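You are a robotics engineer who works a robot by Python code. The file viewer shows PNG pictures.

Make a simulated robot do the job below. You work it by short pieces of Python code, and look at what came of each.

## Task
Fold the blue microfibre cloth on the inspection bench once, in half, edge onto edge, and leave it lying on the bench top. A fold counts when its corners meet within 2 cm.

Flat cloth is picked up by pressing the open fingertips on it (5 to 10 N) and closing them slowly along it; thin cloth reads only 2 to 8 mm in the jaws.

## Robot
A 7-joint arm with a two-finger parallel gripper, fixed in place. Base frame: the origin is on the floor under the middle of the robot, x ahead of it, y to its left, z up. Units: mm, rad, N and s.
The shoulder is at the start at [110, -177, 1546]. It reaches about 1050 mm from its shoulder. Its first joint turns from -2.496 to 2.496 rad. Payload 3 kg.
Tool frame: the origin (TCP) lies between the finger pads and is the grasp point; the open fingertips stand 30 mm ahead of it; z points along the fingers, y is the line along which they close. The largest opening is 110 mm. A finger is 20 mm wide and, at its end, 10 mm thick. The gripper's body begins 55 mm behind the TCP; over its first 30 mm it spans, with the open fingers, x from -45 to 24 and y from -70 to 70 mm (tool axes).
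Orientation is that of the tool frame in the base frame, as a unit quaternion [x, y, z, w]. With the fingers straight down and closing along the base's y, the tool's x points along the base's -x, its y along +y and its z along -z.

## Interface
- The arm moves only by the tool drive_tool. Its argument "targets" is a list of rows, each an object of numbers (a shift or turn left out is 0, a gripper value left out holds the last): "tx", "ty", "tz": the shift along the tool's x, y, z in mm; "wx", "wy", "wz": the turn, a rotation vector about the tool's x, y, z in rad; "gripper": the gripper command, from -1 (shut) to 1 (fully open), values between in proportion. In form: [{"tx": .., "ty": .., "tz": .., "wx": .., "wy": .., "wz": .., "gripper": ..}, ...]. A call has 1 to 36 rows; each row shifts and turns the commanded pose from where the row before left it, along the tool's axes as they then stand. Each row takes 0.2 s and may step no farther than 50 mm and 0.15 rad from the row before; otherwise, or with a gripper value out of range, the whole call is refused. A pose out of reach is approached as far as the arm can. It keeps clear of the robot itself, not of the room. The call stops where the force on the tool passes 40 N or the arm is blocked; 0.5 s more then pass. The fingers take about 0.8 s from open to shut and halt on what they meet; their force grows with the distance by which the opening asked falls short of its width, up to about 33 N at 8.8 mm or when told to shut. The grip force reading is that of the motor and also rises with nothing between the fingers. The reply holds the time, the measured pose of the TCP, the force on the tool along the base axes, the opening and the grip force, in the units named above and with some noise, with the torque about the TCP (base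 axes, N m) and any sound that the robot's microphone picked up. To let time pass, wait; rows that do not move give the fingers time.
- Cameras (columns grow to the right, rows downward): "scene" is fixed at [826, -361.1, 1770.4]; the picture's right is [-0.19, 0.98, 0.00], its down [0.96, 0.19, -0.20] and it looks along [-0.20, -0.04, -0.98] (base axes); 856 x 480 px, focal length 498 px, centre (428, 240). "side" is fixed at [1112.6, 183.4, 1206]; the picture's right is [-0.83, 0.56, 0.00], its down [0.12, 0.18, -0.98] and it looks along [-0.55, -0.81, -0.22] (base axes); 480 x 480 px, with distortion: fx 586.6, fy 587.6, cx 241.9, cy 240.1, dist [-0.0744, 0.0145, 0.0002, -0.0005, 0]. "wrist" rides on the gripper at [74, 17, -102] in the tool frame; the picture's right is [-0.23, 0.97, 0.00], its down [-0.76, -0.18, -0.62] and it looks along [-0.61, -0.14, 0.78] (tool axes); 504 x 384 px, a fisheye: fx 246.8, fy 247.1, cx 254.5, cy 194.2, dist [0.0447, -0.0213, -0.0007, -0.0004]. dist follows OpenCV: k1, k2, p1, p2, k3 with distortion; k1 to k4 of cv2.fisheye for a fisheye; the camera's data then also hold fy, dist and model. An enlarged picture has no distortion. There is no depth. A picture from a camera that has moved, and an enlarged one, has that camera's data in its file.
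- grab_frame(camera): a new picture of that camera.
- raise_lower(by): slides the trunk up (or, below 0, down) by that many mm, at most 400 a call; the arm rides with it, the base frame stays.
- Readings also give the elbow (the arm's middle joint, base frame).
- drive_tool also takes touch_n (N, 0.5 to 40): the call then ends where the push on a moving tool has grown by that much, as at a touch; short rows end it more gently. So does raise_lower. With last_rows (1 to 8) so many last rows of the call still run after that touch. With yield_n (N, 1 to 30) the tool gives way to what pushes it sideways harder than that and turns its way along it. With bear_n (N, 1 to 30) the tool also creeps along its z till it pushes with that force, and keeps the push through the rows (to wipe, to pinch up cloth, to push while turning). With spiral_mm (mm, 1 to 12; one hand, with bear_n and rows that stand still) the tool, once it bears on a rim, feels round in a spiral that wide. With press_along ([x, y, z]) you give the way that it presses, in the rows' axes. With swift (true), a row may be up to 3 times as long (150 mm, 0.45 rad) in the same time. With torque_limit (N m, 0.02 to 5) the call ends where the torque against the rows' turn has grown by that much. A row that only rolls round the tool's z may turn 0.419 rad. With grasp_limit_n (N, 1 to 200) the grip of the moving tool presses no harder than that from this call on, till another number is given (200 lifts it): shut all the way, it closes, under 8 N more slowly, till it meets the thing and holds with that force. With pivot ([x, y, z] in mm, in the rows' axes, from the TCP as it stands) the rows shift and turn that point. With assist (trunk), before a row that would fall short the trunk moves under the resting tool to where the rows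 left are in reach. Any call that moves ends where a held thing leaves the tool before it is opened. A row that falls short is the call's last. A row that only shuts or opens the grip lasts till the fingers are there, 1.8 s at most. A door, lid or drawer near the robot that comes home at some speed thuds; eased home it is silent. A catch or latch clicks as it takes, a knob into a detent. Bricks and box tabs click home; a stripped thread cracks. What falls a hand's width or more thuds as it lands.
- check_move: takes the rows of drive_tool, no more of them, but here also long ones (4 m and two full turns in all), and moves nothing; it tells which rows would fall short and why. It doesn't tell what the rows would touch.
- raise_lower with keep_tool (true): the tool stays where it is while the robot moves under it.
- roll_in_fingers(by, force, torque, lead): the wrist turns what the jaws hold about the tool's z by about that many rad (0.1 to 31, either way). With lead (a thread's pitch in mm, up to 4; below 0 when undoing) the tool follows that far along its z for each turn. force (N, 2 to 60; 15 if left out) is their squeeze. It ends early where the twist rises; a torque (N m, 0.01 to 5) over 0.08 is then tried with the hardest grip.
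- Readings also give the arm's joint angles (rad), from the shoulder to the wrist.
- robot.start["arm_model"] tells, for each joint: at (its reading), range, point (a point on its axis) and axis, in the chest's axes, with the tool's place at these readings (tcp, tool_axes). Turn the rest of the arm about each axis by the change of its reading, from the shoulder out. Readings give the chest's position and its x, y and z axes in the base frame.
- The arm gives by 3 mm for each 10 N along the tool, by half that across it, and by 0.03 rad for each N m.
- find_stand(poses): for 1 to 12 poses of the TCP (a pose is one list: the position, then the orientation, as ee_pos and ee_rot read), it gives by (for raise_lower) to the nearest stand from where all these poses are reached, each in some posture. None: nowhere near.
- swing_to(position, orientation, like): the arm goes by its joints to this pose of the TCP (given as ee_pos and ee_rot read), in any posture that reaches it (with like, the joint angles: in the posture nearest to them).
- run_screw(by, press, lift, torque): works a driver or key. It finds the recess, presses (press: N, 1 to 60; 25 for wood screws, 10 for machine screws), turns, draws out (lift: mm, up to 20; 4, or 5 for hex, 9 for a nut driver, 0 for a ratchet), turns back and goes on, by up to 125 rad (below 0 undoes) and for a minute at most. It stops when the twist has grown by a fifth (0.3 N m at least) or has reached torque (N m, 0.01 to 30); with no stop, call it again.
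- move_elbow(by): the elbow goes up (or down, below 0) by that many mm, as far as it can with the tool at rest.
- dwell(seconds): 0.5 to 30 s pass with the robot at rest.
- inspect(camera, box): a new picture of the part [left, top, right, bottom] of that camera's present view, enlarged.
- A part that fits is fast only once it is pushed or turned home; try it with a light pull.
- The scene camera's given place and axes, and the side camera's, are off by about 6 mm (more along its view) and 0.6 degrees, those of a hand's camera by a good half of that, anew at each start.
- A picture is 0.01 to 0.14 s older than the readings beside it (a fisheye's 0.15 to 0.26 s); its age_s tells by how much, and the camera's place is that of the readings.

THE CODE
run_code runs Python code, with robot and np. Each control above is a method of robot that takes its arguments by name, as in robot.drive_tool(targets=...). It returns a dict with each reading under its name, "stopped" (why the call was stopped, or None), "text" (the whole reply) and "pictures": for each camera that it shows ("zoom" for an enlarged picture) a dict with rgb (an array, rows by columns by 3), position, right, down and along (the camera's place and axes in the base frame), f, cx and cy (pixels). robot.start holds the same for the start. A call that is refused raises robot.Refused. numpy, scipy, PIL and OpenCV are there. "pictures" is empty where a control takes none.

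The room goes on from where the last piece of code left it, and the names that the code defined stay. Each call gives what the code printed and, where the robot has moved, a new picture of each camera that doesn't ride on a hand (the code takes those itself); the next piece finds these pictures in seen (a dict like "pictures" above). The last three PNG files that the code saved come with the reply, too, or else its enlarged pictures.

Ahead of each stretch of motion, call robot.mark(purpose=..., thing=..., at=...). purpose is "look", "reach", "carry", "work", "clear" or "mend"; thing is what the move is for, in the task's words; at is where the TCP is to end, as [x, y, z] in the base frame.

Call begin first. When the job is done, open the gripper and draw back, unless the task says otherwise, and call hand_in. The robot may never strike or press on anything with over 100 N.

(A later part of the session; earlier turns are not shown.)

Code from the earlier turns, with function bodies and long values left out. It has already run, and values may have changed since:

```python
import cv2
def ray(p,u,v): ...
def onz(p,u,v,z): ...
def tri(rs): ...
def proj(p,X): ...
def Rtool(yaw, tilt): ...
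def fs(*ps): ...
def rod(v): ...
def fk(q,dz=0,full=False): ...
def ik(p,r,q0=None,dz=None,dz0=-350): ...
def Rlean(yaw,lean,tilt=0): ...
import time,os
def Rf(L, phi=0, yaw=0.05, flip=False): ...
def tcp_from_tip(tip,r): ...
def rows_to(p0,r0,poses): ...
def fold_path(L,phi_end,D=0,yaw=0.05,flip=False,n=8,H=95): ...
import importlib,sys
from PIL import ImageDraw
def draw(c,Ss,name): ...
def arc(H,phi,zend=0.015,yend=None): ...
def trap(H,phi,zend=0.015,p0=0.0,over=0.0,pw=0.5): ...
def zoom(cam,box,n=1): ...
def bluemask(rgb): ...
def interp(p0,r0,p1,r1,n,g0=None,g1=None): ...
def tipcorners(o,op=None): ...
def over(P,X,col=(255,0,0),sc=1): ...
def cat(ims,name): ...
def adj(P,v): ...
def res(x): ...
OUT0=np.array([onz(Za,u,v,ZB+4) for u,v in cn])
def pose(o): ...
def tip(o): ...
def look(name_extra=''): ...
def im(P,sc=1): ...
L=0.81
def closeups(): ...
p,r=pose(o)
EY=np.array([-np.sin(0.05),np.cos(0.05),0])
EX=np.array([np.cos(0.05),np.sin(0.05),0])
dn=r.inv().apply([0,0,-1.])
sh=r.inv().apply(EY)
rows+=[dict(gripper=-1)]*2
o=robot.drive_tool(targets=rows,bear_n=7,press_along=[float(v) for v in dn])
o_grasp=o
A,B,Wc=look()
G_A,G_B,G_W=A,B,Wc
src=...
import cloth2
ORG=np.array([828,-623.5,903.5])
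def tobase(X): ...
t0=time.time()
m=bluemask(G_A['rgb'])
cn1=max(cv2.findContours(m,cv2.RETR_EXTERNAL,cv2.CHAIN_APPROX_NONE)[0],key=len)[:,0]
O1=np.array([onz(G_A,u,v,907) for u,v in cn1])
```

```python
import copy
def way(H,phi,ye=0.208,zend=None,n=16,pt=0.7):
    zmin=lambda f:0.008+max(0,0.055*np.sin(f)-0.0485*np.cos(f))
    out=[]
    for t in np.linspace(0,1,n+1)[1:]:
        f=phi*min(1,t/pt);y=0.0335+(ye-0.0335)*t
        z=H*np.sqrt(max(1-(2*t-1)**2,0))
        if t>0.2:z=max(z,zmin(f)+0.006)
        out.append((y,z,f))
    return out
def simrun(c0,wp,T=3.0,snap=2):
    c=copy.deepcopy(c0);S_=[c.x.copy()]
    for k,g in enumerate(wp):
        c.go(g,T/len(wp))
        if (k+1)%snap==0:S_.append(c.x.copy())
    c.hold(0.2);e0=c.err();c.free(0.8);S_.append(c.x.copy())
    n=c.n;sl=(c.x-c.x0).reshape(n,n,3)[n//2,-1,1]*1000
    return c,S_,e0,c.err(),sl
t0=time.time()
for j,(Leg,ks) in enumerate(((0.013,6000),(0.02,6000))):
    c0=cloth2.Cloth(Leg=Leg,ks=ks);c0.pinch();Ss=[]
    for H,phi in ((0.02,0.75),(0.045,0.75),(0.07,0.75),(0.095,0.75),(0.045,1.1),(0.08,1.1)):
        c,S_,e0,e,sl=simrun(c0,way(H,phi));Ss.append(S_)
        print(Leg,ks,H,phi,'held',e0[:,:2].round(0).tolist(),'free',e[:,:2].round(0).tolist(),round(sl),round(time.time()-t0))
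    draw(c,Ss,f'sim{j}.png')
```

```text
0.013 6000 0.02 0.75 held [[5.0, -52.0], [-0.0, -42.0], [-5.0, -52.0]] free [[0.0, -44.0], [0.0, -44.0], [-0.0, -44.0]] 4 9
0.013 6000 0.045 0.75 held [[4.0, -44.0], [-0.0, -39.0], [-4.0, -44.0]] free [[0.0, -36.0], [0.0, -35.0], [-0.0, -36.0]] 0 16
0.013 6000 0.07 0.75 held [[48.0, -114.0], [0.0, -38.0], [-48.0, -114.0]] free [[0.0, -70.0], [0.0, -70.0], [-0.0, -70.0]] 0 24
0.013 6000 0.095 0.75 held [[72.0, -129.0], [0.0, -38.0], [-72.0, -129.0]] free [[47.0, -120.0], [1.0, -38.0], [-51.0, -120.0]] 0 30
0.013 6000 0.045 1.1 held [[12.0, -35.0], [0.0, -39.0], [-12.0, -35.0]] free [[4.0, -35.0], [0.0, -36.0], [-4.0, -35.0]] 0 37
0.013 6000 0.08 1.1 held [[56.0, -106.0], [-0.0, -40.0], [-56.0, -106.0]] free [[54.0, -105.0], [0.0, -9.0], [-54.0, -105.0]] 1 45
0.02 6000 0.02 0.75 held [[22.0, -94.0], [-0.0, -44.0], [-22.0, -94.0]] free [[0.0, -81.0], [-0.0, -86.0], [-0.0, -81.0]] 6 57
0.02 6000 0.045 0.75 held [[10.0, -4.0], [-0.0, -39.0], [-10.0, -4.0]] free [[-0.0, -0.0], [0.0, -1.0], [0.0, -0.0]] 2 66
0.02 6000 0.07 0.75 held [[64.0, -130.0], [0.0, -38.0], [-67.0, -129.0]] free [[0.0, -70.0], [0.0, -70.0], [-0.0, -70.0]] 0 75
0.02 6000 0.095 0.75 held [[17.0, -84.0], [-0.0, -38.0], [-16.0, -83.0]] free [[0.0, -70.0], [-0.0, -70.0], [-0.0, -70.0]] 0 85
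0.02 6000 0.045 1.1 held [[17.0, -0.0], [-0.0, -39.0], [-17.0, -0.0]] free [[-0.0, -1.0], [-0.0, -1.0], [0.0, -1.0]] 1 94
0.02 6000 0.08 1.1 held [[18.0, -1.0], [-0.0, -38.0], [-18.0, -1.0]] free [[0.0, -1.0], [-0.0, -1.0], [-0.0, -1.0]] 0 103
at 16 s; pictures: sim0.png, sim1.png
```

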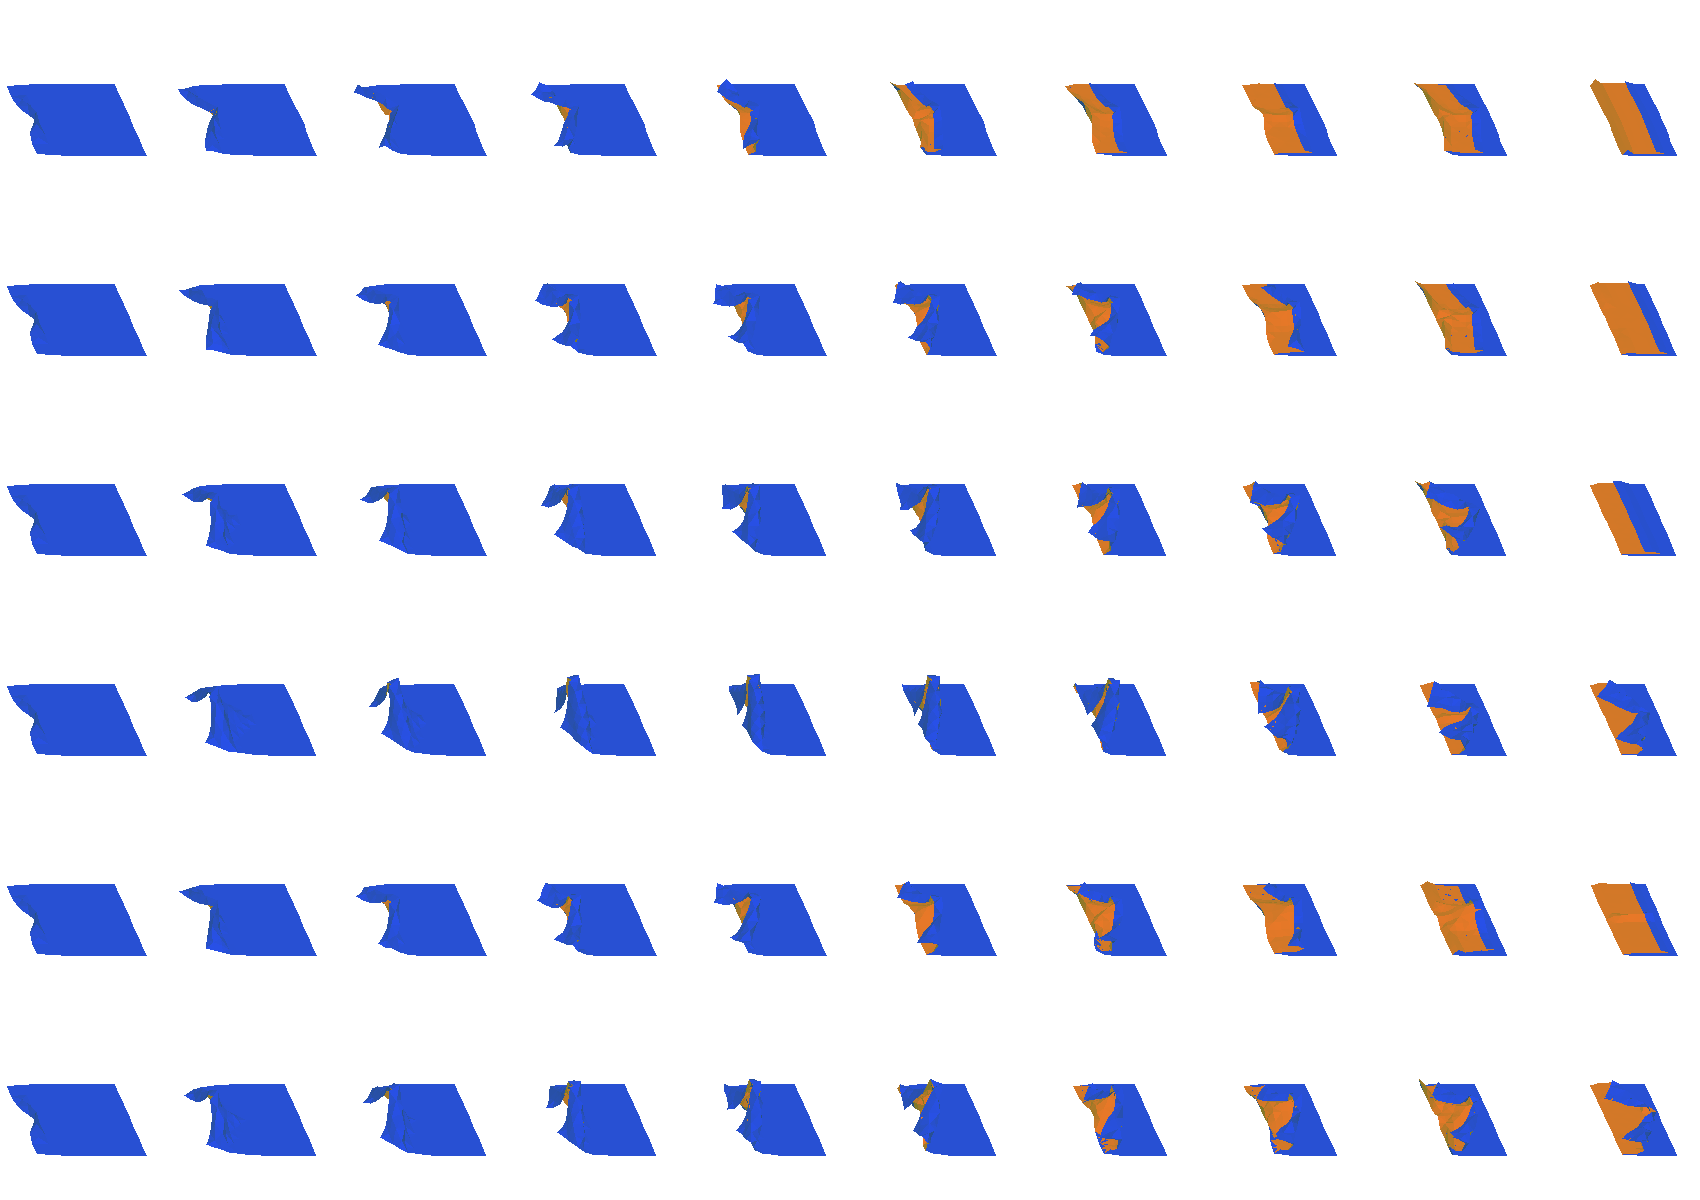

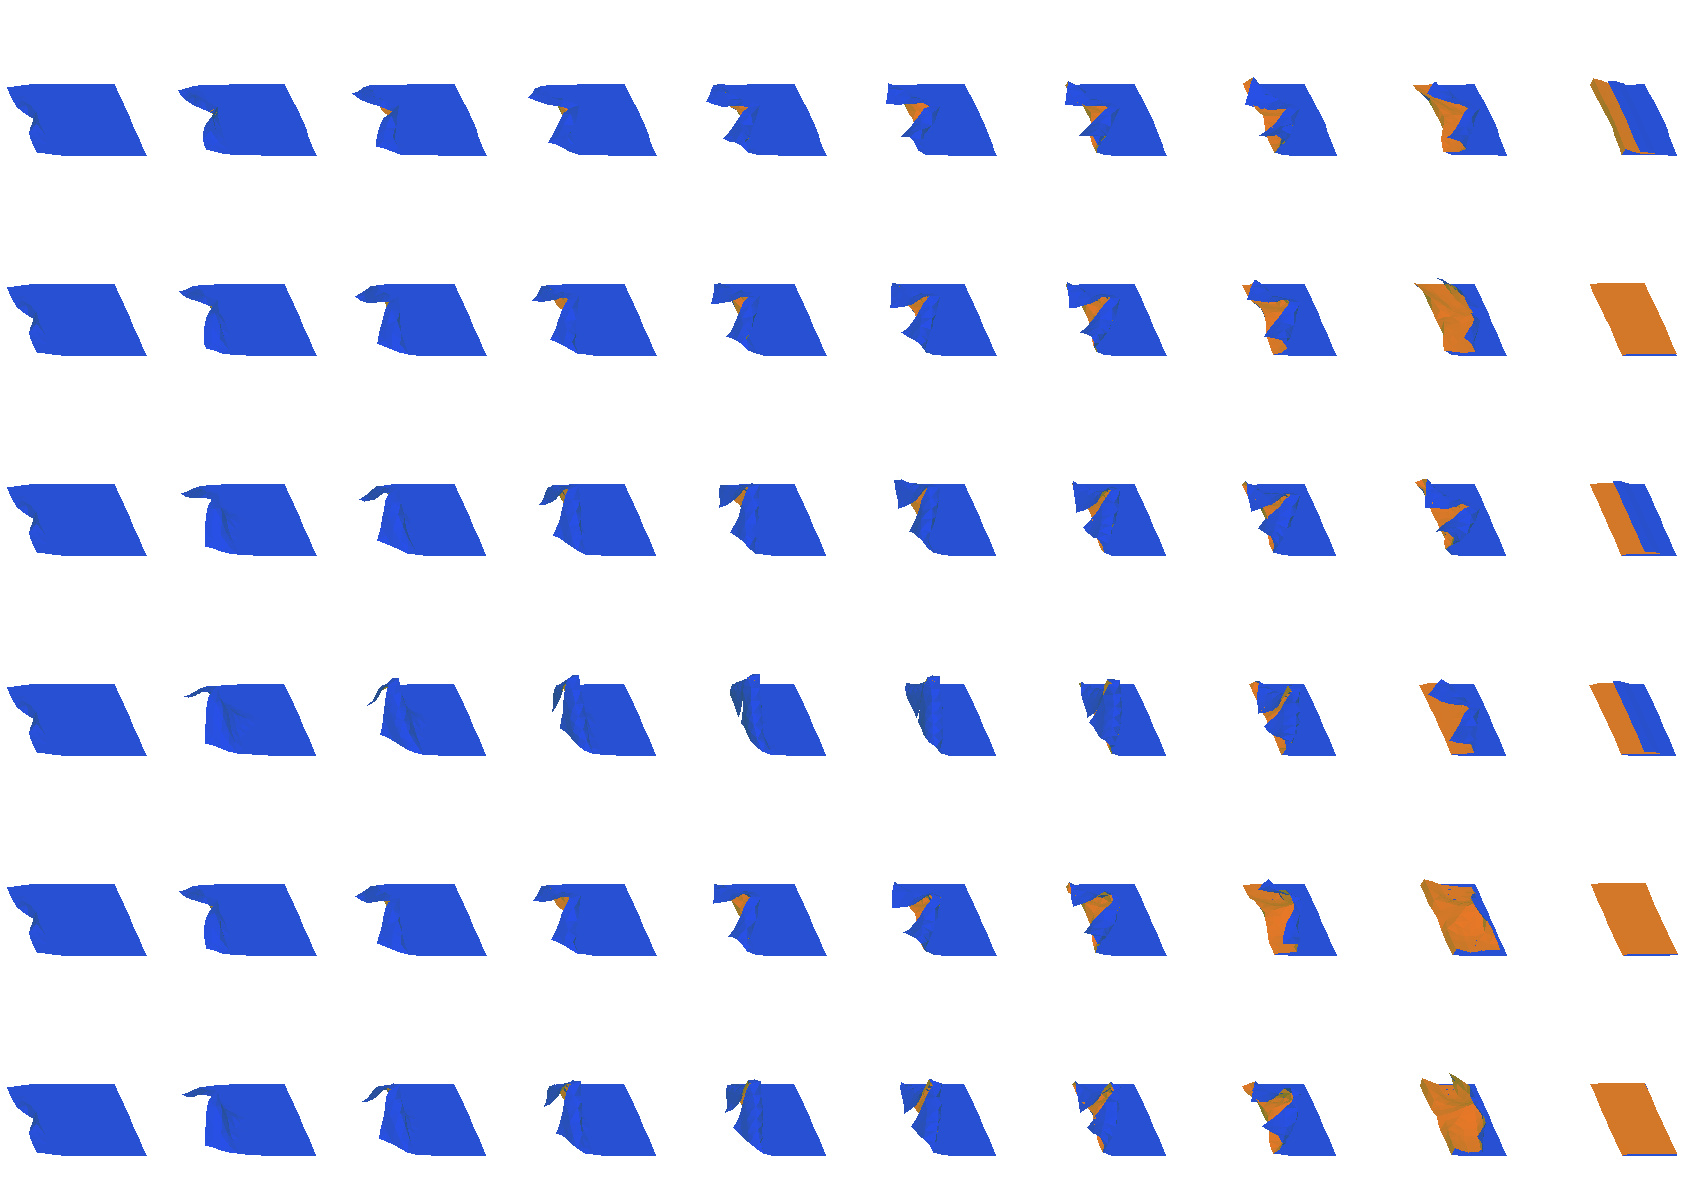

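```python
G0=np.array(o_grasp['ee_pos'])+pose(o_grasp)[1].apply([10,0,30]);print(G0)
def gpose(y,z,phi,x=0.,L_=None):
    r=Rf(L if L_ is None else L_,phi);g=G0+EY*y+EX*x+[0,0,z]
    return g-r.apply([10,0,30]),r
p,r=pose(o)
for phi in (1.1,1.3,1.5,1.7):
    ps=[gpose((y-0.0335)*1000,z*1000,f) for y,z,f in way(0.05,phi)]
    print(phi,robot.check_move(targets=rows_to(p,r,ps))['text'][:200])
t0=time.time()
for j,(Leg,ks) in enumerate(((0.011,6000),(0.015,6000),(0.02,6000))):
    c0=cloth2.Cloth(Leg=Leg,ks=ks,n=14);c0.pinch();Ss=[]
    for H,phi,pt in ((0.03,1.0,0.5),(0.045,1.2,0.5),(0.05,1.4,0.5),(0.06,1.6,0.6)):
        c,S_,e0,e,sl=simrun(c0,way(H,phi,pt=pt,ye=0.205));Ss.append(S_)
        print(Leg,ks,H,phi,'held',e0[:,:2].round(0).tolist(),'free',e[:,:2].round(0).tolist(),round(sl),round(time.time()-t0))
    draw(c,Ss,f'sim{j}.png')
```

```text
[ 824.99 -587.74  902.42]
1.1 every row is in reach
1.3 every row is in reach
1.5 every row is in reach
1.7 every row is in reach
0.011 6000 0.03 1.0 held [[10.0, -54.0], [-0.0, -43.0], [-10.0, -54.0]] free [[-0.0, -57.0], [-0.0, -57.0], [-0.0, -57.0]] 3 9
0.011 6000 0.045 1.2 held [[16.0, -50.0], [-0.0, -41.0], [-16.0, -50.0]] free [[3.0, -49.0], [0.0, -57.0], [-3.0, -49.0]] 1 17
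0.011 6000 0.05 1.4 held [[28.0, -21.0], [-0.0, -41.0], [-28.0, -21.0]] free [[13.0, -19.0], [0.0, -21.0], [-14.0, -19.0]] 0 23
0.011 6000 0.06 1.6 held [[37.0, -25.0], [0.0, -40.0], [-32.0, -56.0]] free [[20.0, -21.0], [-3.0, -30.0], [-6.0, -55.0]] 0 29
0.015 6000 0.03 1.0 held [[10.0, -55.0], [0.0, -43.0], [-10.0, -55.0]] free [[-0.0, -57.0], [0.0, -57.0], [0.0, -57.0]] 2 36
0.015 6000 0.045 1.2 held [[16.0, -47.0], [-0.0, -41.0], [-16.0, -49.0]] free [[3.0, -42.0], [3.0, -54.0], [3.0, -57.0]] 0 41
0.015 6000 0.05 1.4 held [[27.0, -21.0], [-0.0, -40.0], [-27.0, -21.0]] free [[14.0, -19.0], [3.0, -32.0], [-14.0, -19.0]] 0 45
0.015 6000 0.06 1.6 held [[33.0, -22.0], [0.0, -40.0], [-33.0, -22.0]] free [[20.0, -20.0], [-0.0, -38.0], [-20.0, -20.0]] -1 50
0.02 6000 0.03 1.0 held [[13.0, -18.0], [-0.0, -43.0], [-13.0, -18.0]] free [[-0.0, -19.0], [0.0, -19.0], [0.0, -19.0]] 2 58
0.02 6000 0.045 1.2 held [[17.0, -18.0], [0.0, -41.0], [-17.0, -18.0]] free [[-0.0, -20.0], [-0.0, -19.0], [0.0, -20.0]] 0 67
0.02 6000 0.05 1.4 held [[35.0, 12.0], [-0.0, -40.0], [-36.0, 11.0]] free [[-2.0, 18.0], [-2.0, 18.0], [-2.0, 18.0]] 0 74
0.02 6000 0.06 1.6 held [[42.0, 14.0], [0.0, -40.0], [-42.0, 14.0]] free [[23.0, 17.0], [-1.0, -34.0], [-25.0, 16.0]] 0 79
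at 16 s; pictures: scene, side, sim0.png, sim1.png, sim2.png
```

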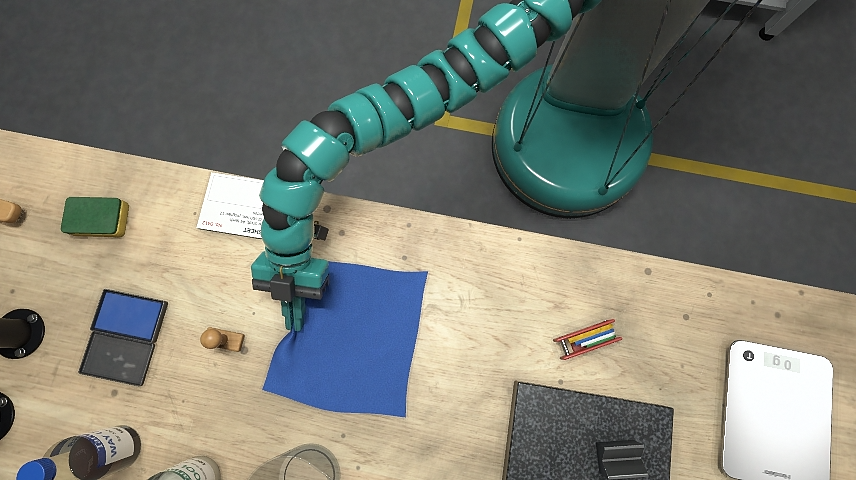

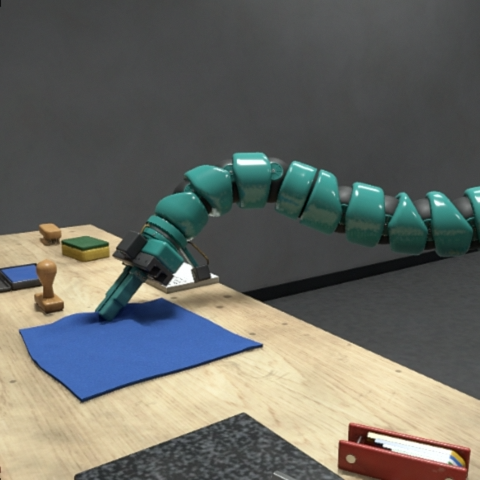

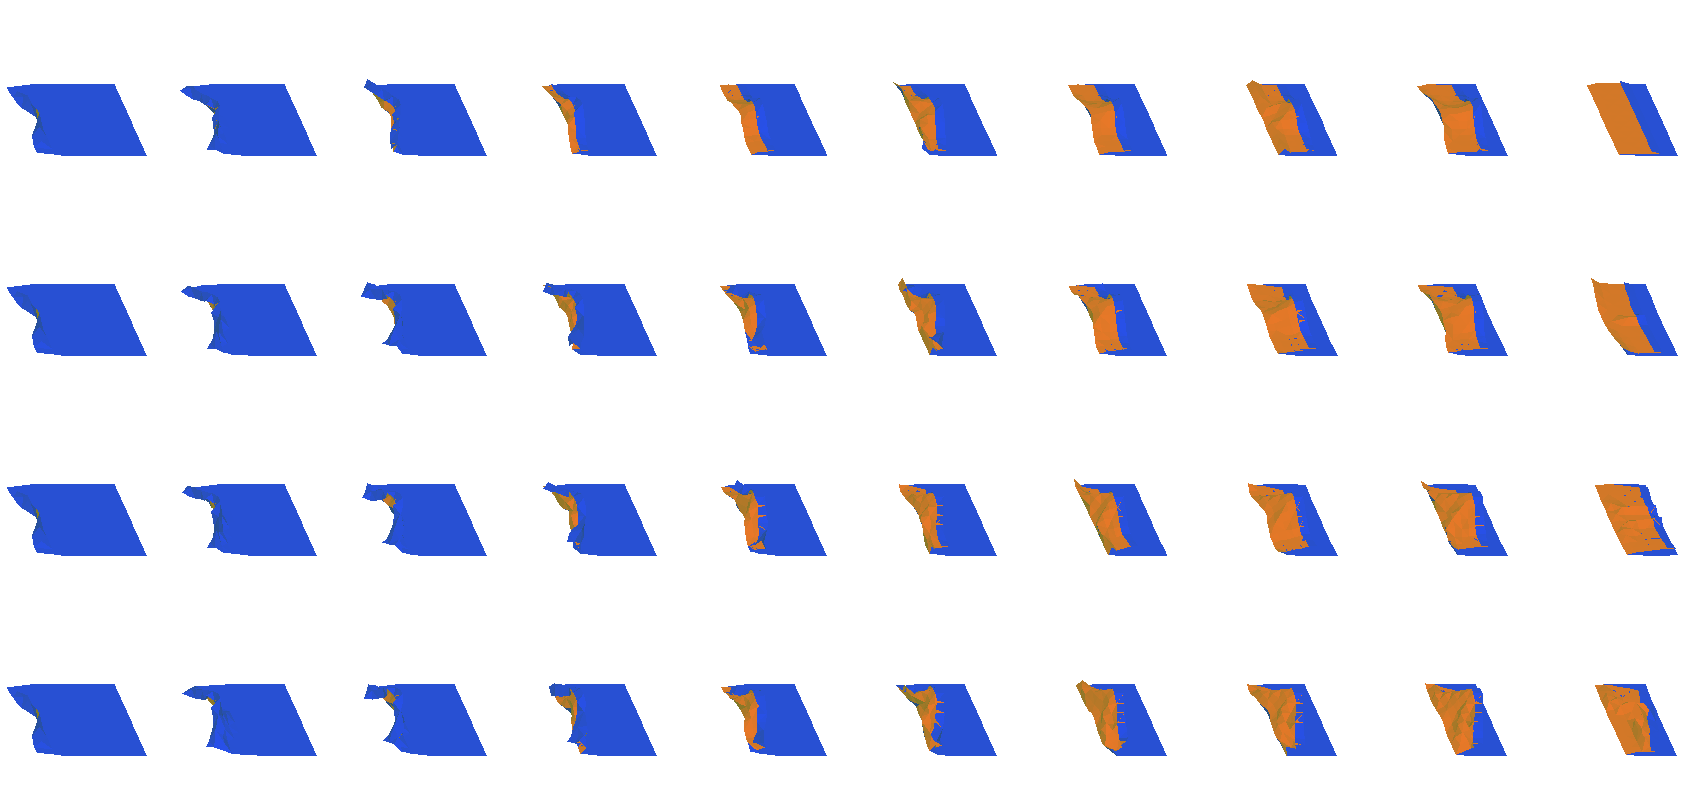

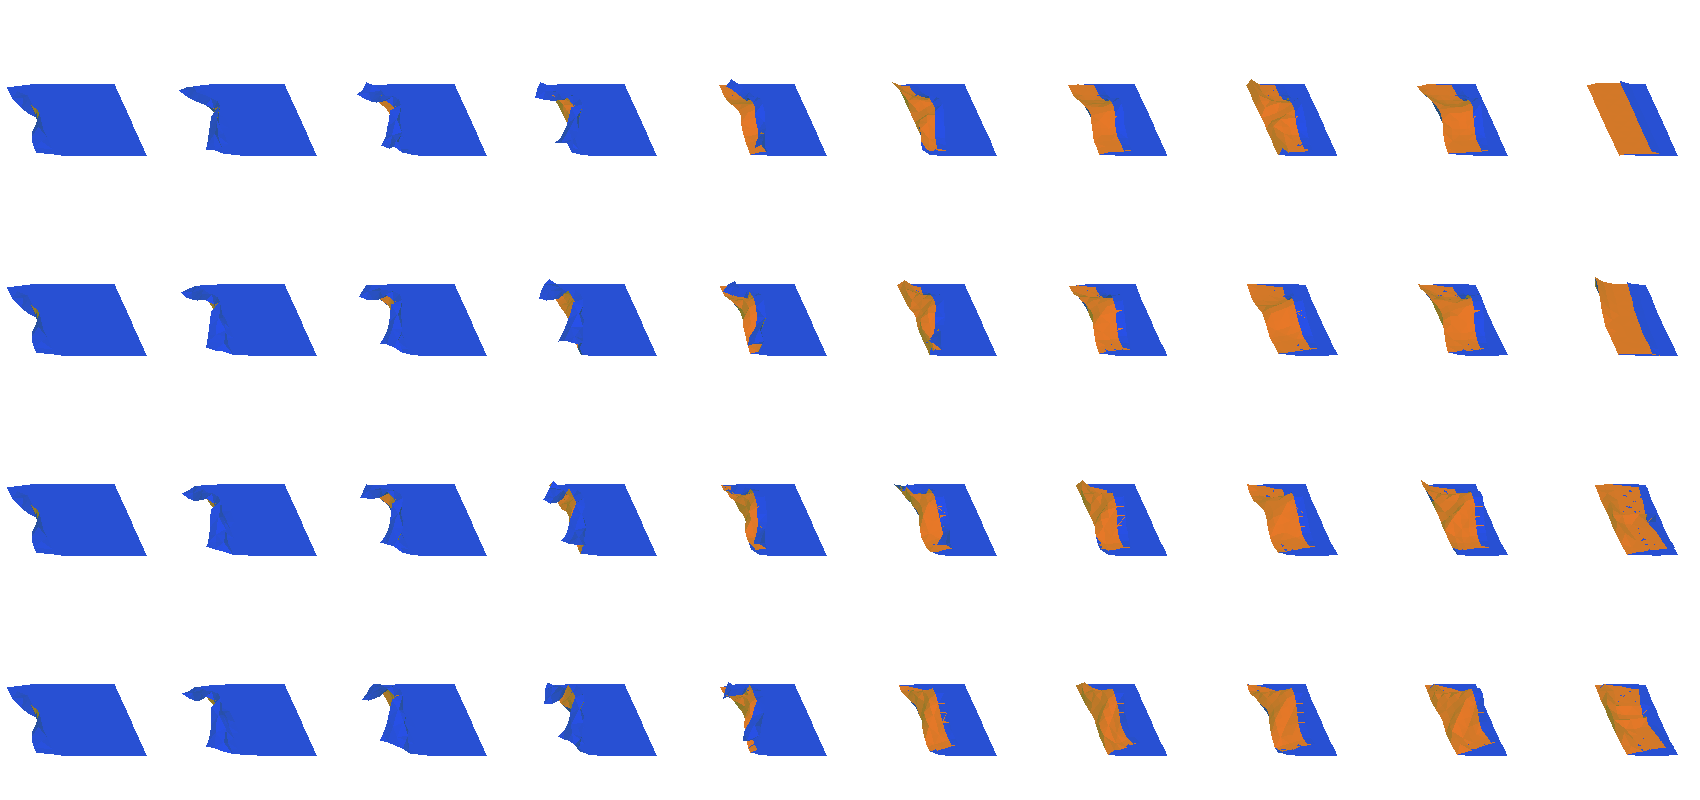

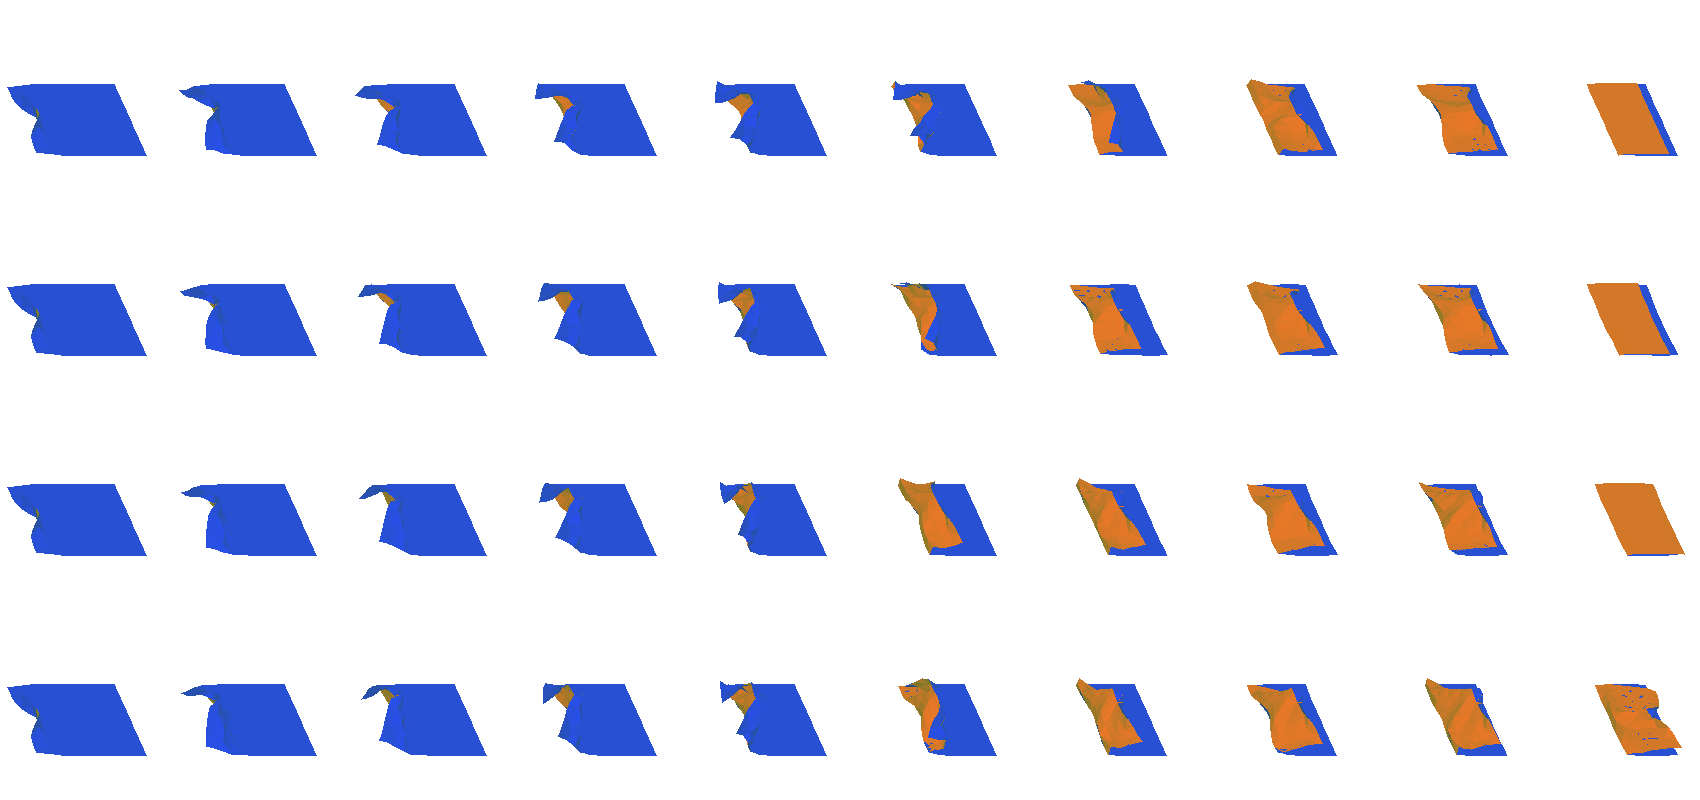

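```python
robot.mark(purpose='work',thing='blue microfibre cloth',at=[float(v) for v in gpose(172,35,1.1)[0]])
p,r=pose(o)
wp=[(1,7,0.0),(4,16,0.10),(10,25,0.22),(17,32,0.34),(26,38,0.46),(36,42,0.58),(47,45,0.70),(58,47,0.82)]
ps=[gpose(*k) for k in wp]
o=robot.drive_tool(targets=rows_to(p,r,ps));print(o['text'])
def gp(o):
    p,r=pose(o);g=p+r.apply([10,0,30])-G0;return np.array([g@EX,g@EY,g[2]])
print(gp(o),ps[-1][0],(pose(o)[1]*ps[-1][1].inv()).as_rotvec())
def views():
    A,B,Wc=look();im(A).save('a.png');im(B,2).save('b.png');im(Wc,2).save('c.png');return A,B,Wc
H1=views();o_h1=o
```

```text
time_s: 18.7
ee_pos: [806.9, -510.5, 964.7]
ee_rot: [-0.183, 0.839, -0.356, 0.369]
ft_force: [-0.1, 0.3, 0.6]
torque: [0.12, 0.01, 0.0]
opening: 4.3
finger_force: 32.7
joint angles: [0.225, 0.295, 0.183, 0.375, 0.075, -0.449, -0.78]
elbow: [461.7, -342.1, 948.0]
joints allow a turn about the tool's z of: [4.014, -2.269]
trunk travel left (down, up): [-559.0, 331.0]
chest position: [1.9, -2.8, 1167.1]
chest axes: [[1.0, 0.0001, -0.002], [-0.0001, 1.0, 0.0022], [0.002, -0.0022, 1.0]]
[ 0.67 57.72 43.16] [ 806.25 -510.16  968.48] [-0.    0.01  0.01]
at 19 s; pictures: scene, side, a.png, b.png, c.png
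```

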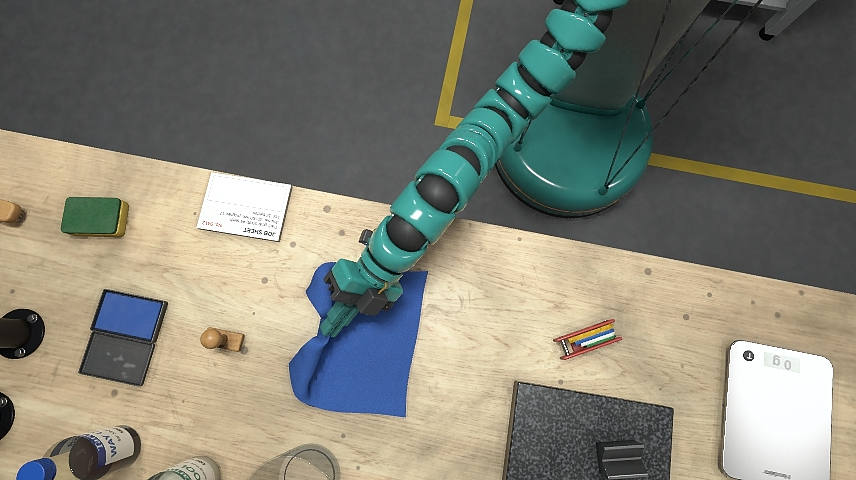

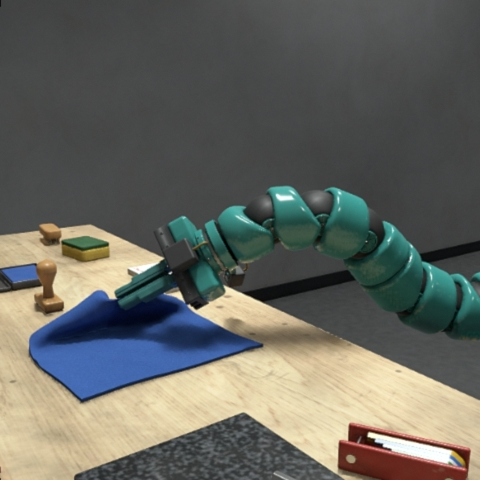

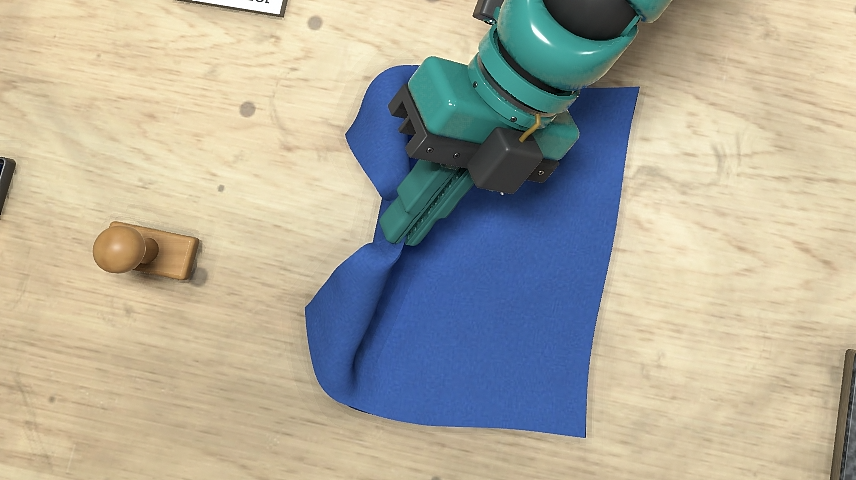

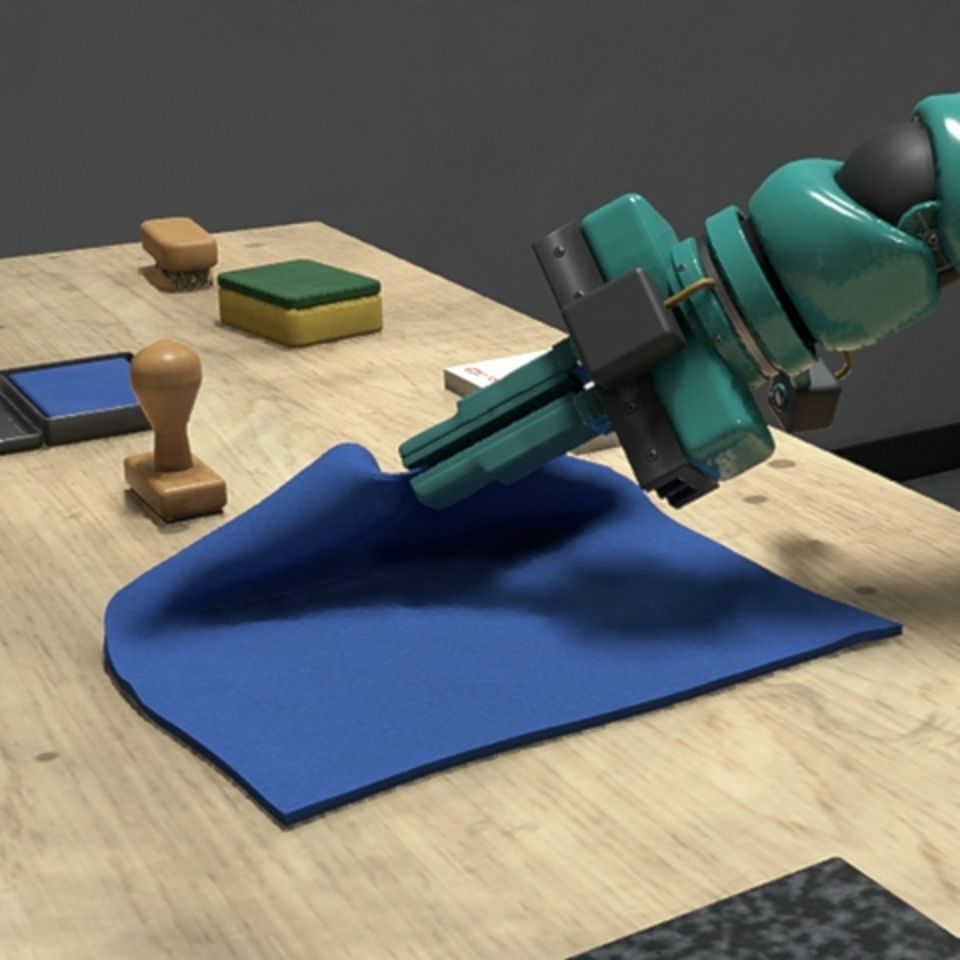

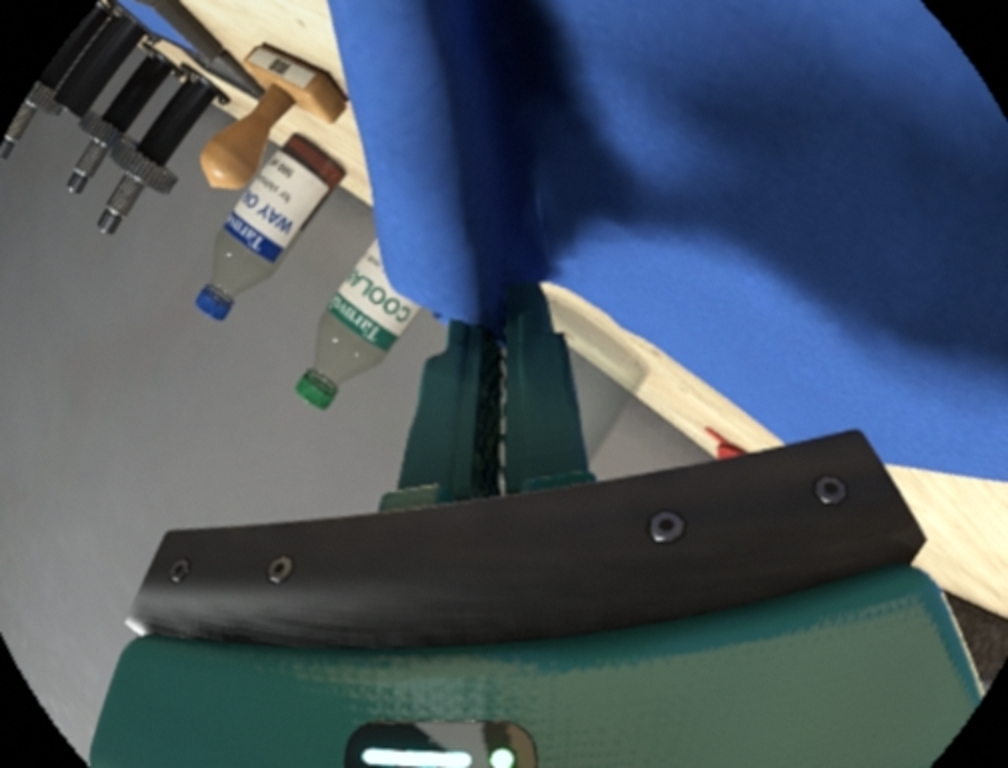

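```python
print(c.__class__, robot.check_move(targets=[dict(tx=0)]).keys())
ORG=np.array([828,-623.5,903.0])
def sil(P,c,X):
    uv=proj(P,tobase(X));m=np.zeros(P['rgb'].shape[:2],np.uint8)
    for t in c.T:cv2.fillConvexPoly(m,np.round(uv[t]).astype(np.int32),1)
    return m
def robmask(rgb):
    r=rgb.astype(float);teal=(r[...,1]-r[...,0]>12)&(r[...,1]>r[...,2]-8);dark=(r.max(2)<100)&(np.abs(r[...,2]-r[...,0])<15)
    return cv2.dilate((teal|dark).astype(np.uint8),np.ones((5,5)))
def bm(rgb):
    r=rgb.astype(float);return ((r[...,2]>1.45*r[...,0])&(r[...,2]>1.3*r[...,1])).astype(np.uint8)
def score(Ps,c,X):
    e=[]
    for P in Ps:
        b=bm(P['rgb']);n_,lab,st,_=cv2.connectedComponentsWithStats(b)
        m=sil(P,c,X);keep=[i for i in range(1,n_) if (m[lab==i]).any()];b=np.isin(lab,keep)
        e.append(int(((m>0)^b)[robmask(P['rgb'])==0].sum()))
    return e
def wire(P,c,X,sc=1):
    i=im(P,sc);d=ImageDraw.Draw(i);uv=((proj(P,tobase(X))+.5)*sc).reshape(c.n,c.n,2)
    for k in range(c.n):
        col=(255,60,0) if k in(0,c.n-1) else (255,255,255)
        if k in (0,c.n-1) or k%2==0:
            d.line([tuple(q) for q in uv[k]],fill=col);d.line([tuple(q) for q in uv[:,k]],fill=col)
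    return i
HIST=[(1,4,0.0),(4,12,0.10),(10,21,0.22),(17,28,0.34),(26,34,0.46),(36,38,0.58),(47,41,0.70),(57.7,43,0.82)]
def replay(c,hist):
    for y,z,f in hist:c.go((0.0355+y/1000,z/1000,f),0.2)
    c.hold(0.3)
MODELS={};t0=time.time()
for n_ in (14,):
 for Leg in (0.011,0.016,0.022,0.028):
  for ks in (1500,6000,25000):
    c=cloth2.Cloth(Leg=Leg,ks=ks,n=n_);c.pinch();replay(c,HIST);MODELS[n_,Leg,ks]=c
    X=tobase(c.x).reshape(n_,n_,3)
    print(n_,Leg,ks,score(H1[:2],c,c.x),proj(H1[0],X[[0,-1],0]).round(0).tolist(),X[-1,0].round(0),round(time.time()-t0))
best=min(MODELS,key=lambda k:sum(score(H1[:2],MODELS[k],MODELS[k].x)));c=MODELS[best];print(best)
wire(H1[0],c,c.x).save('a.png');wire(H1[1],c,c.x,2).save('b.png')
```

```text
<class 'cloth2.Cloth'> dict_keys(['stopped', 'text', 'every row is in reach', 'pictures'])
14 0.011 1500 [7011, 4964] [[352.0, 101.0], [307.0, 336.0]] [ 910. -578.  903.] 3
14 0.011 6000 [12473, 3320] [[401.0, 80.0], [334.0, 362.0]] [ 923. -555.  904.] 7
14 0.011 25000 [13497, 4810] [[416.0, 73.0], [358.0, 383.0]] [ 932. -534.  909.] 10
14 0.016 1500 [5489, 4034] [[330.0, 120.0], [292.0, 308.0]] [ 893. -593.  903.] 14
14 0.016 6000 [5561, 2948] [[341.0, 120.0], [302.0, 312.0]] [ 894. -586.  903.] 17
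14 0.016 25000 [6222, 1640] [[346.0, 114.0], [305.0, 318.0]] [ 898. -583.  903.] 20
14 0.022 1500 [7319, 3119] [[330.0, 121.0], [292.0, 307.0]] [ 893. -594.  903.] 23
14 0.022 6000 [5993, 1799] [[333.0, 121.0], [295.0, 307.0]] [ 893. -592.  903.] 27
14 0.022 25000 [6186, 1762] [[336.0, 114.0], [295.0, 316.0]] [ 897. -587.  914.] 31
14 0.028 1500 [10126, 3160] [[318.0, 96.0], [270.0, 328.0]] [ 906. -597.  933.] 34
14 0.028 6000 [9030, 5639] [[321.0, 71.0], [262.0, 354.0]] [ 920. -590.  959.] 38
14 0.028 25000 [9458, 6425] [[345.0, 54.0], [279.0, 379.0]] [ 931. -570.  977.] 42
(14, 0.022, 6000)
at 19 s; pictures: scene, side, a.png, b.png
```

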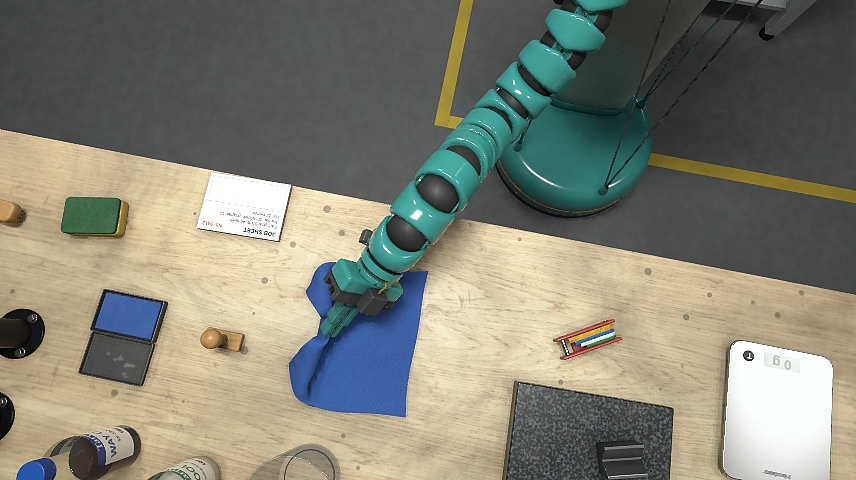

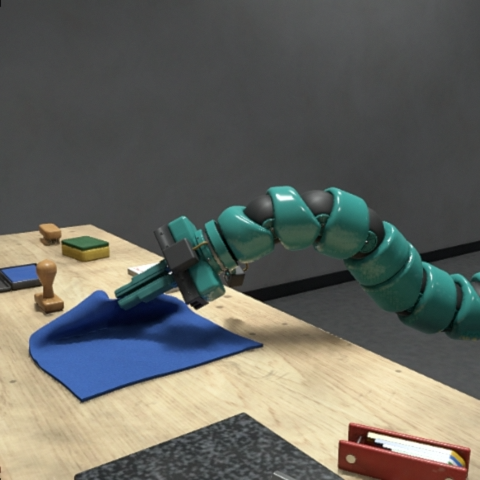

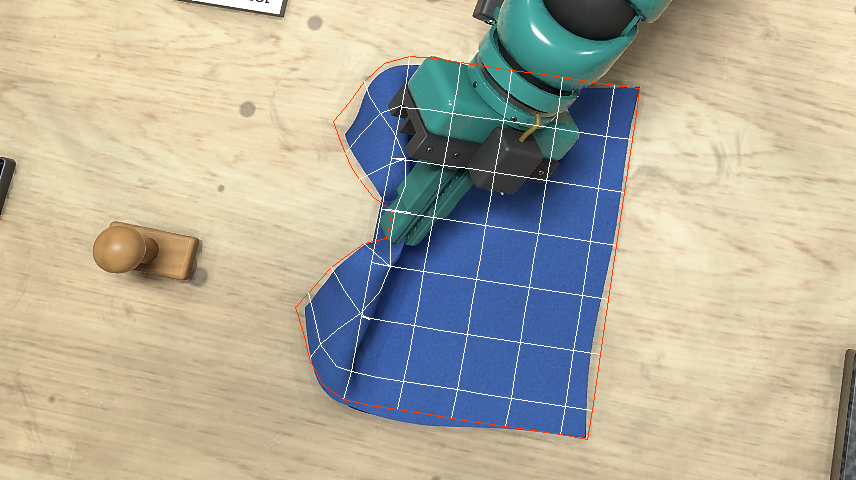

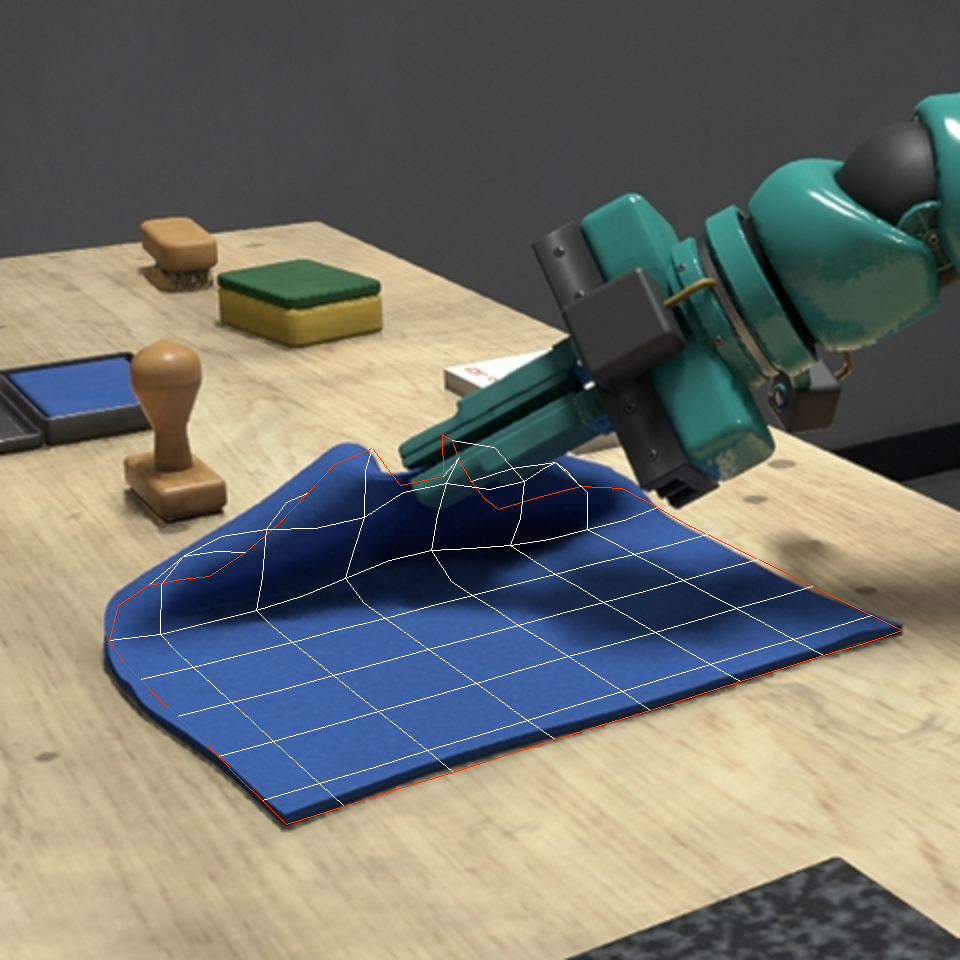

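```python
p,r=pose(o)
def rest(zc,phi,y1,ze,phie,ye=172,n=10):
    # from (58,43,0.82): turn to phi by y1 at height zc, then land at (ye,ze,phie)
    ys=np.linspace(58,ye,n+1)[1:]
    return [(y,np.interp(y,[58,(58+y1)/2,y1,(y1+ye)/2,ye],[43,43+(zc-43)*0.7,zc,zc*0.7+ze*0.3,ze]),np.interp(y,[58,y1,(y1+ye)/2,ye],[0.82,phi,phi,phie])) for y in ys]
for dT in (0,100,150,200,250):
    ps=[(p-[0,0,dT],r)]+[(a-[0,0,dT],b) for a,b in [gpose(*k) for k in rest(55,1.4,115,35,1.1)]]
    print(dT,robot.check_move(targets=rows_to(p,r,ps))['text'][:160])
t0=time.time()
for key in ((16,0.017,15000),(15,0.02,12000)):
    c=cloth2.Cloth(Leg=key[1],ks=key[2],n=key[0]);c.pinch();replay(c,HIST);MODELS[key]=c;print(key,score(H1[:2],c,c.x))
ENS=[(14,0.016,25000),(14,0.022,6000),(16,0.017,15000),(15,0.02,12000)]
def simrest(c0,wp):
    c=copy.deepcopy(c0);S_=[]
    for k,(y,z,f) in enumerate(wp):
        c.go((0.0355+y/1000,z/1000,f),0.2)
        if k%2==1:S_.append(c.x.copy())
    c.hold(0.2);e0=c.err();c.free(0.7);S_.append(c.x.copy());n=c.n
    return c,S_,e0,c.err(),(c.x-c.x0).reshape(n,n,3)[n//2,-1,1]*1000
for args in ((43,0.9,115,20,0.85),(45,1.2,105,35,1.1),(55,1.4,115,35,1.1),(70,1.4,115,35,1.1),(65,1.6,115,45,1.25)):
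    for key in ENS:
        c,S_,e0,e,sl=simrest(MODELS[key],rest(*args))
        print(args,key,'held',e0[0,:2].round(0),e0[2,:2].round(0),'free',e[:,:2].round(0).tolist(),round(sl))
print(time.time()-t0)
```

```text
0 every row is in reach
100 every row is in reach
150 every row is in reach
200 every row is in reach
250 every row is in reach
(16, 0.017, 15000) [6718, 1764]
(15, 0.02, 12000) [6892, 1709]
(43, 0.9, 115, 20, 0.85) (14, 0.016, 25000) held [  3. -24.] [ -3. -24.] free [[-0.0, -24.0], [-0.0, -24.0], [-0.0, -24.0]] 0
(43, 0.9, 115, 20, 0.85) (14, 0.022, 6000) held [  9. -18.] [ -9. -18.] free [[-0.0, -19.0], [-0.0, -19.0], [-0.0, -19.0]] 1
(43, 0.9, 115, 20, 0.85) (16, 0.017, 15000) held [  7. -16.] [ -7. -16.] free [[0.0, -17.0], [-0.0, -17.0], [-0.0, -17.0]] 2
(43, 0.9, 115, 20, 0.85) (15, 0.02, 12000) held [10.  0.] [-10.   0.] free [[0.0, -1.0], [-0.0, -1.0], [-0.0, -1.0]] 1
(45, 1.2, 105, 35, 1.1) (14, 0.016, 25000) held [ 10. -18.] [ -9. -18.] free [[0.0, -19.0], [0.0, -19.0], [0.0, -19.0]] 0
(45, 1.2, 105, 35, 1.1) (14, 0.022, 6000) held [ 12. -18.] [-12. -18.] free [[-0.0, -19.0], [-0.0, -19.0], [0.0, -19.0]] 0
(45, 1.2, 105, 35, 1.1) (16, 0.017, 15000) held [ 11. -10.] [-11. -10.] free [[0.0, -17.0], [0.0, -17.0], [0.0, -17.0]] 1
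(45, 1.2, 105, 35, 1.1) (15, 0.02, 12000) held [14.  0.] [-14.   0.] free [[-0.0, -1.0], [-0.0, -0.0], [0.0, -1.0]] 1
(55, 1.4, 115, 35, 1.1) (14, 0.016, 25000) held [ 10. -18.] [ -9. -18.] free [[0.0, -19.0], [0.0, -19.0], [0.0, -19.0]] 0
(55, 1.4, 115, 35, 1.1) (14, 0.022, 6000) held [ 12. -18.] [-12. -18.] free [[-0.0, -20.0], [0.0, -19.0], [0.0, -20.0]] 0
(55, 1.4, 115, 35, 1.1) (16, 0.017, 15000) held [  9. -11.] [-11. -11.] free [[1.0, -17.0], [1.0, -17.0], [1.0, -17.0]] 2
(55, 1.4, 115, 35, 1.1) (15, 0.02, 12000) held [14. -0.] [-14.  -0.] free [[-0.0, -1.0], [-0.0, -0.0], [0.0, -1.0]] 0
(70, 1.4, 115, 35, 1.1) (14, 0.016, 25000) held [ 11. -18.] [-11. -18.] free [[-0.0, -19.0], [-0.0, -19.0], [-0.0, -19.0]] 0
(70, 1.4, 115, 35, 1.1) (14, 0.022, 6000) held [ 12. -18.] [-12. -18.] free [[-0.0, -20.0], [-0.0, -19.0], [-0.0, -20.0]] 0
(70, 1.4, 115, 35, 1.1) (16, 0.017, 15000) held [ 25. -82.] [-26. -83.] free [[10.0, -70.0], [-3.0, -50.0], [-6.0, -64.0]] 2
(70, 1.4, 115, 35, 1.1) (15, 0.02, 12000) held [14.  0.] [-14.   0.] free [[0.0, -1.0], [0.0, -0.0], [-0.0, -1.0]] 0
(65, 1.6, 115, 45, 1.25) (14, 0.016, 25000) held [ 18. -50.] [-19. -51.] free [[-0.0, -19.0], [-0.0, -19.0], [-0.0, -19.0]] 0
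(65, 1.6, 115, 45, 1.25) (14, 0.022, 6000) held [ 15. -17.] [-15. -17.] free [[0.0, -19.0], [0.0, -19.0], [0.0, -20.0]] 0
(65, 1.6, 115, 45, 1.25) (16, 0.017, 15000) held [27. 15.] [-27.  15.] free [[16.0, 15.0], [-1.0, -19.0], [-14.0, 16.0]] 2
(65, 1.6, 115, 45, 1.25) (15, 0.02, 12000) held [18.  0.] [-18.   0.] free [[-0.0, -1.0], [0.0, -0.0], [0.0, -1.0]] 0
99.36276888847351
at 19 s; pictures: scene, side
```

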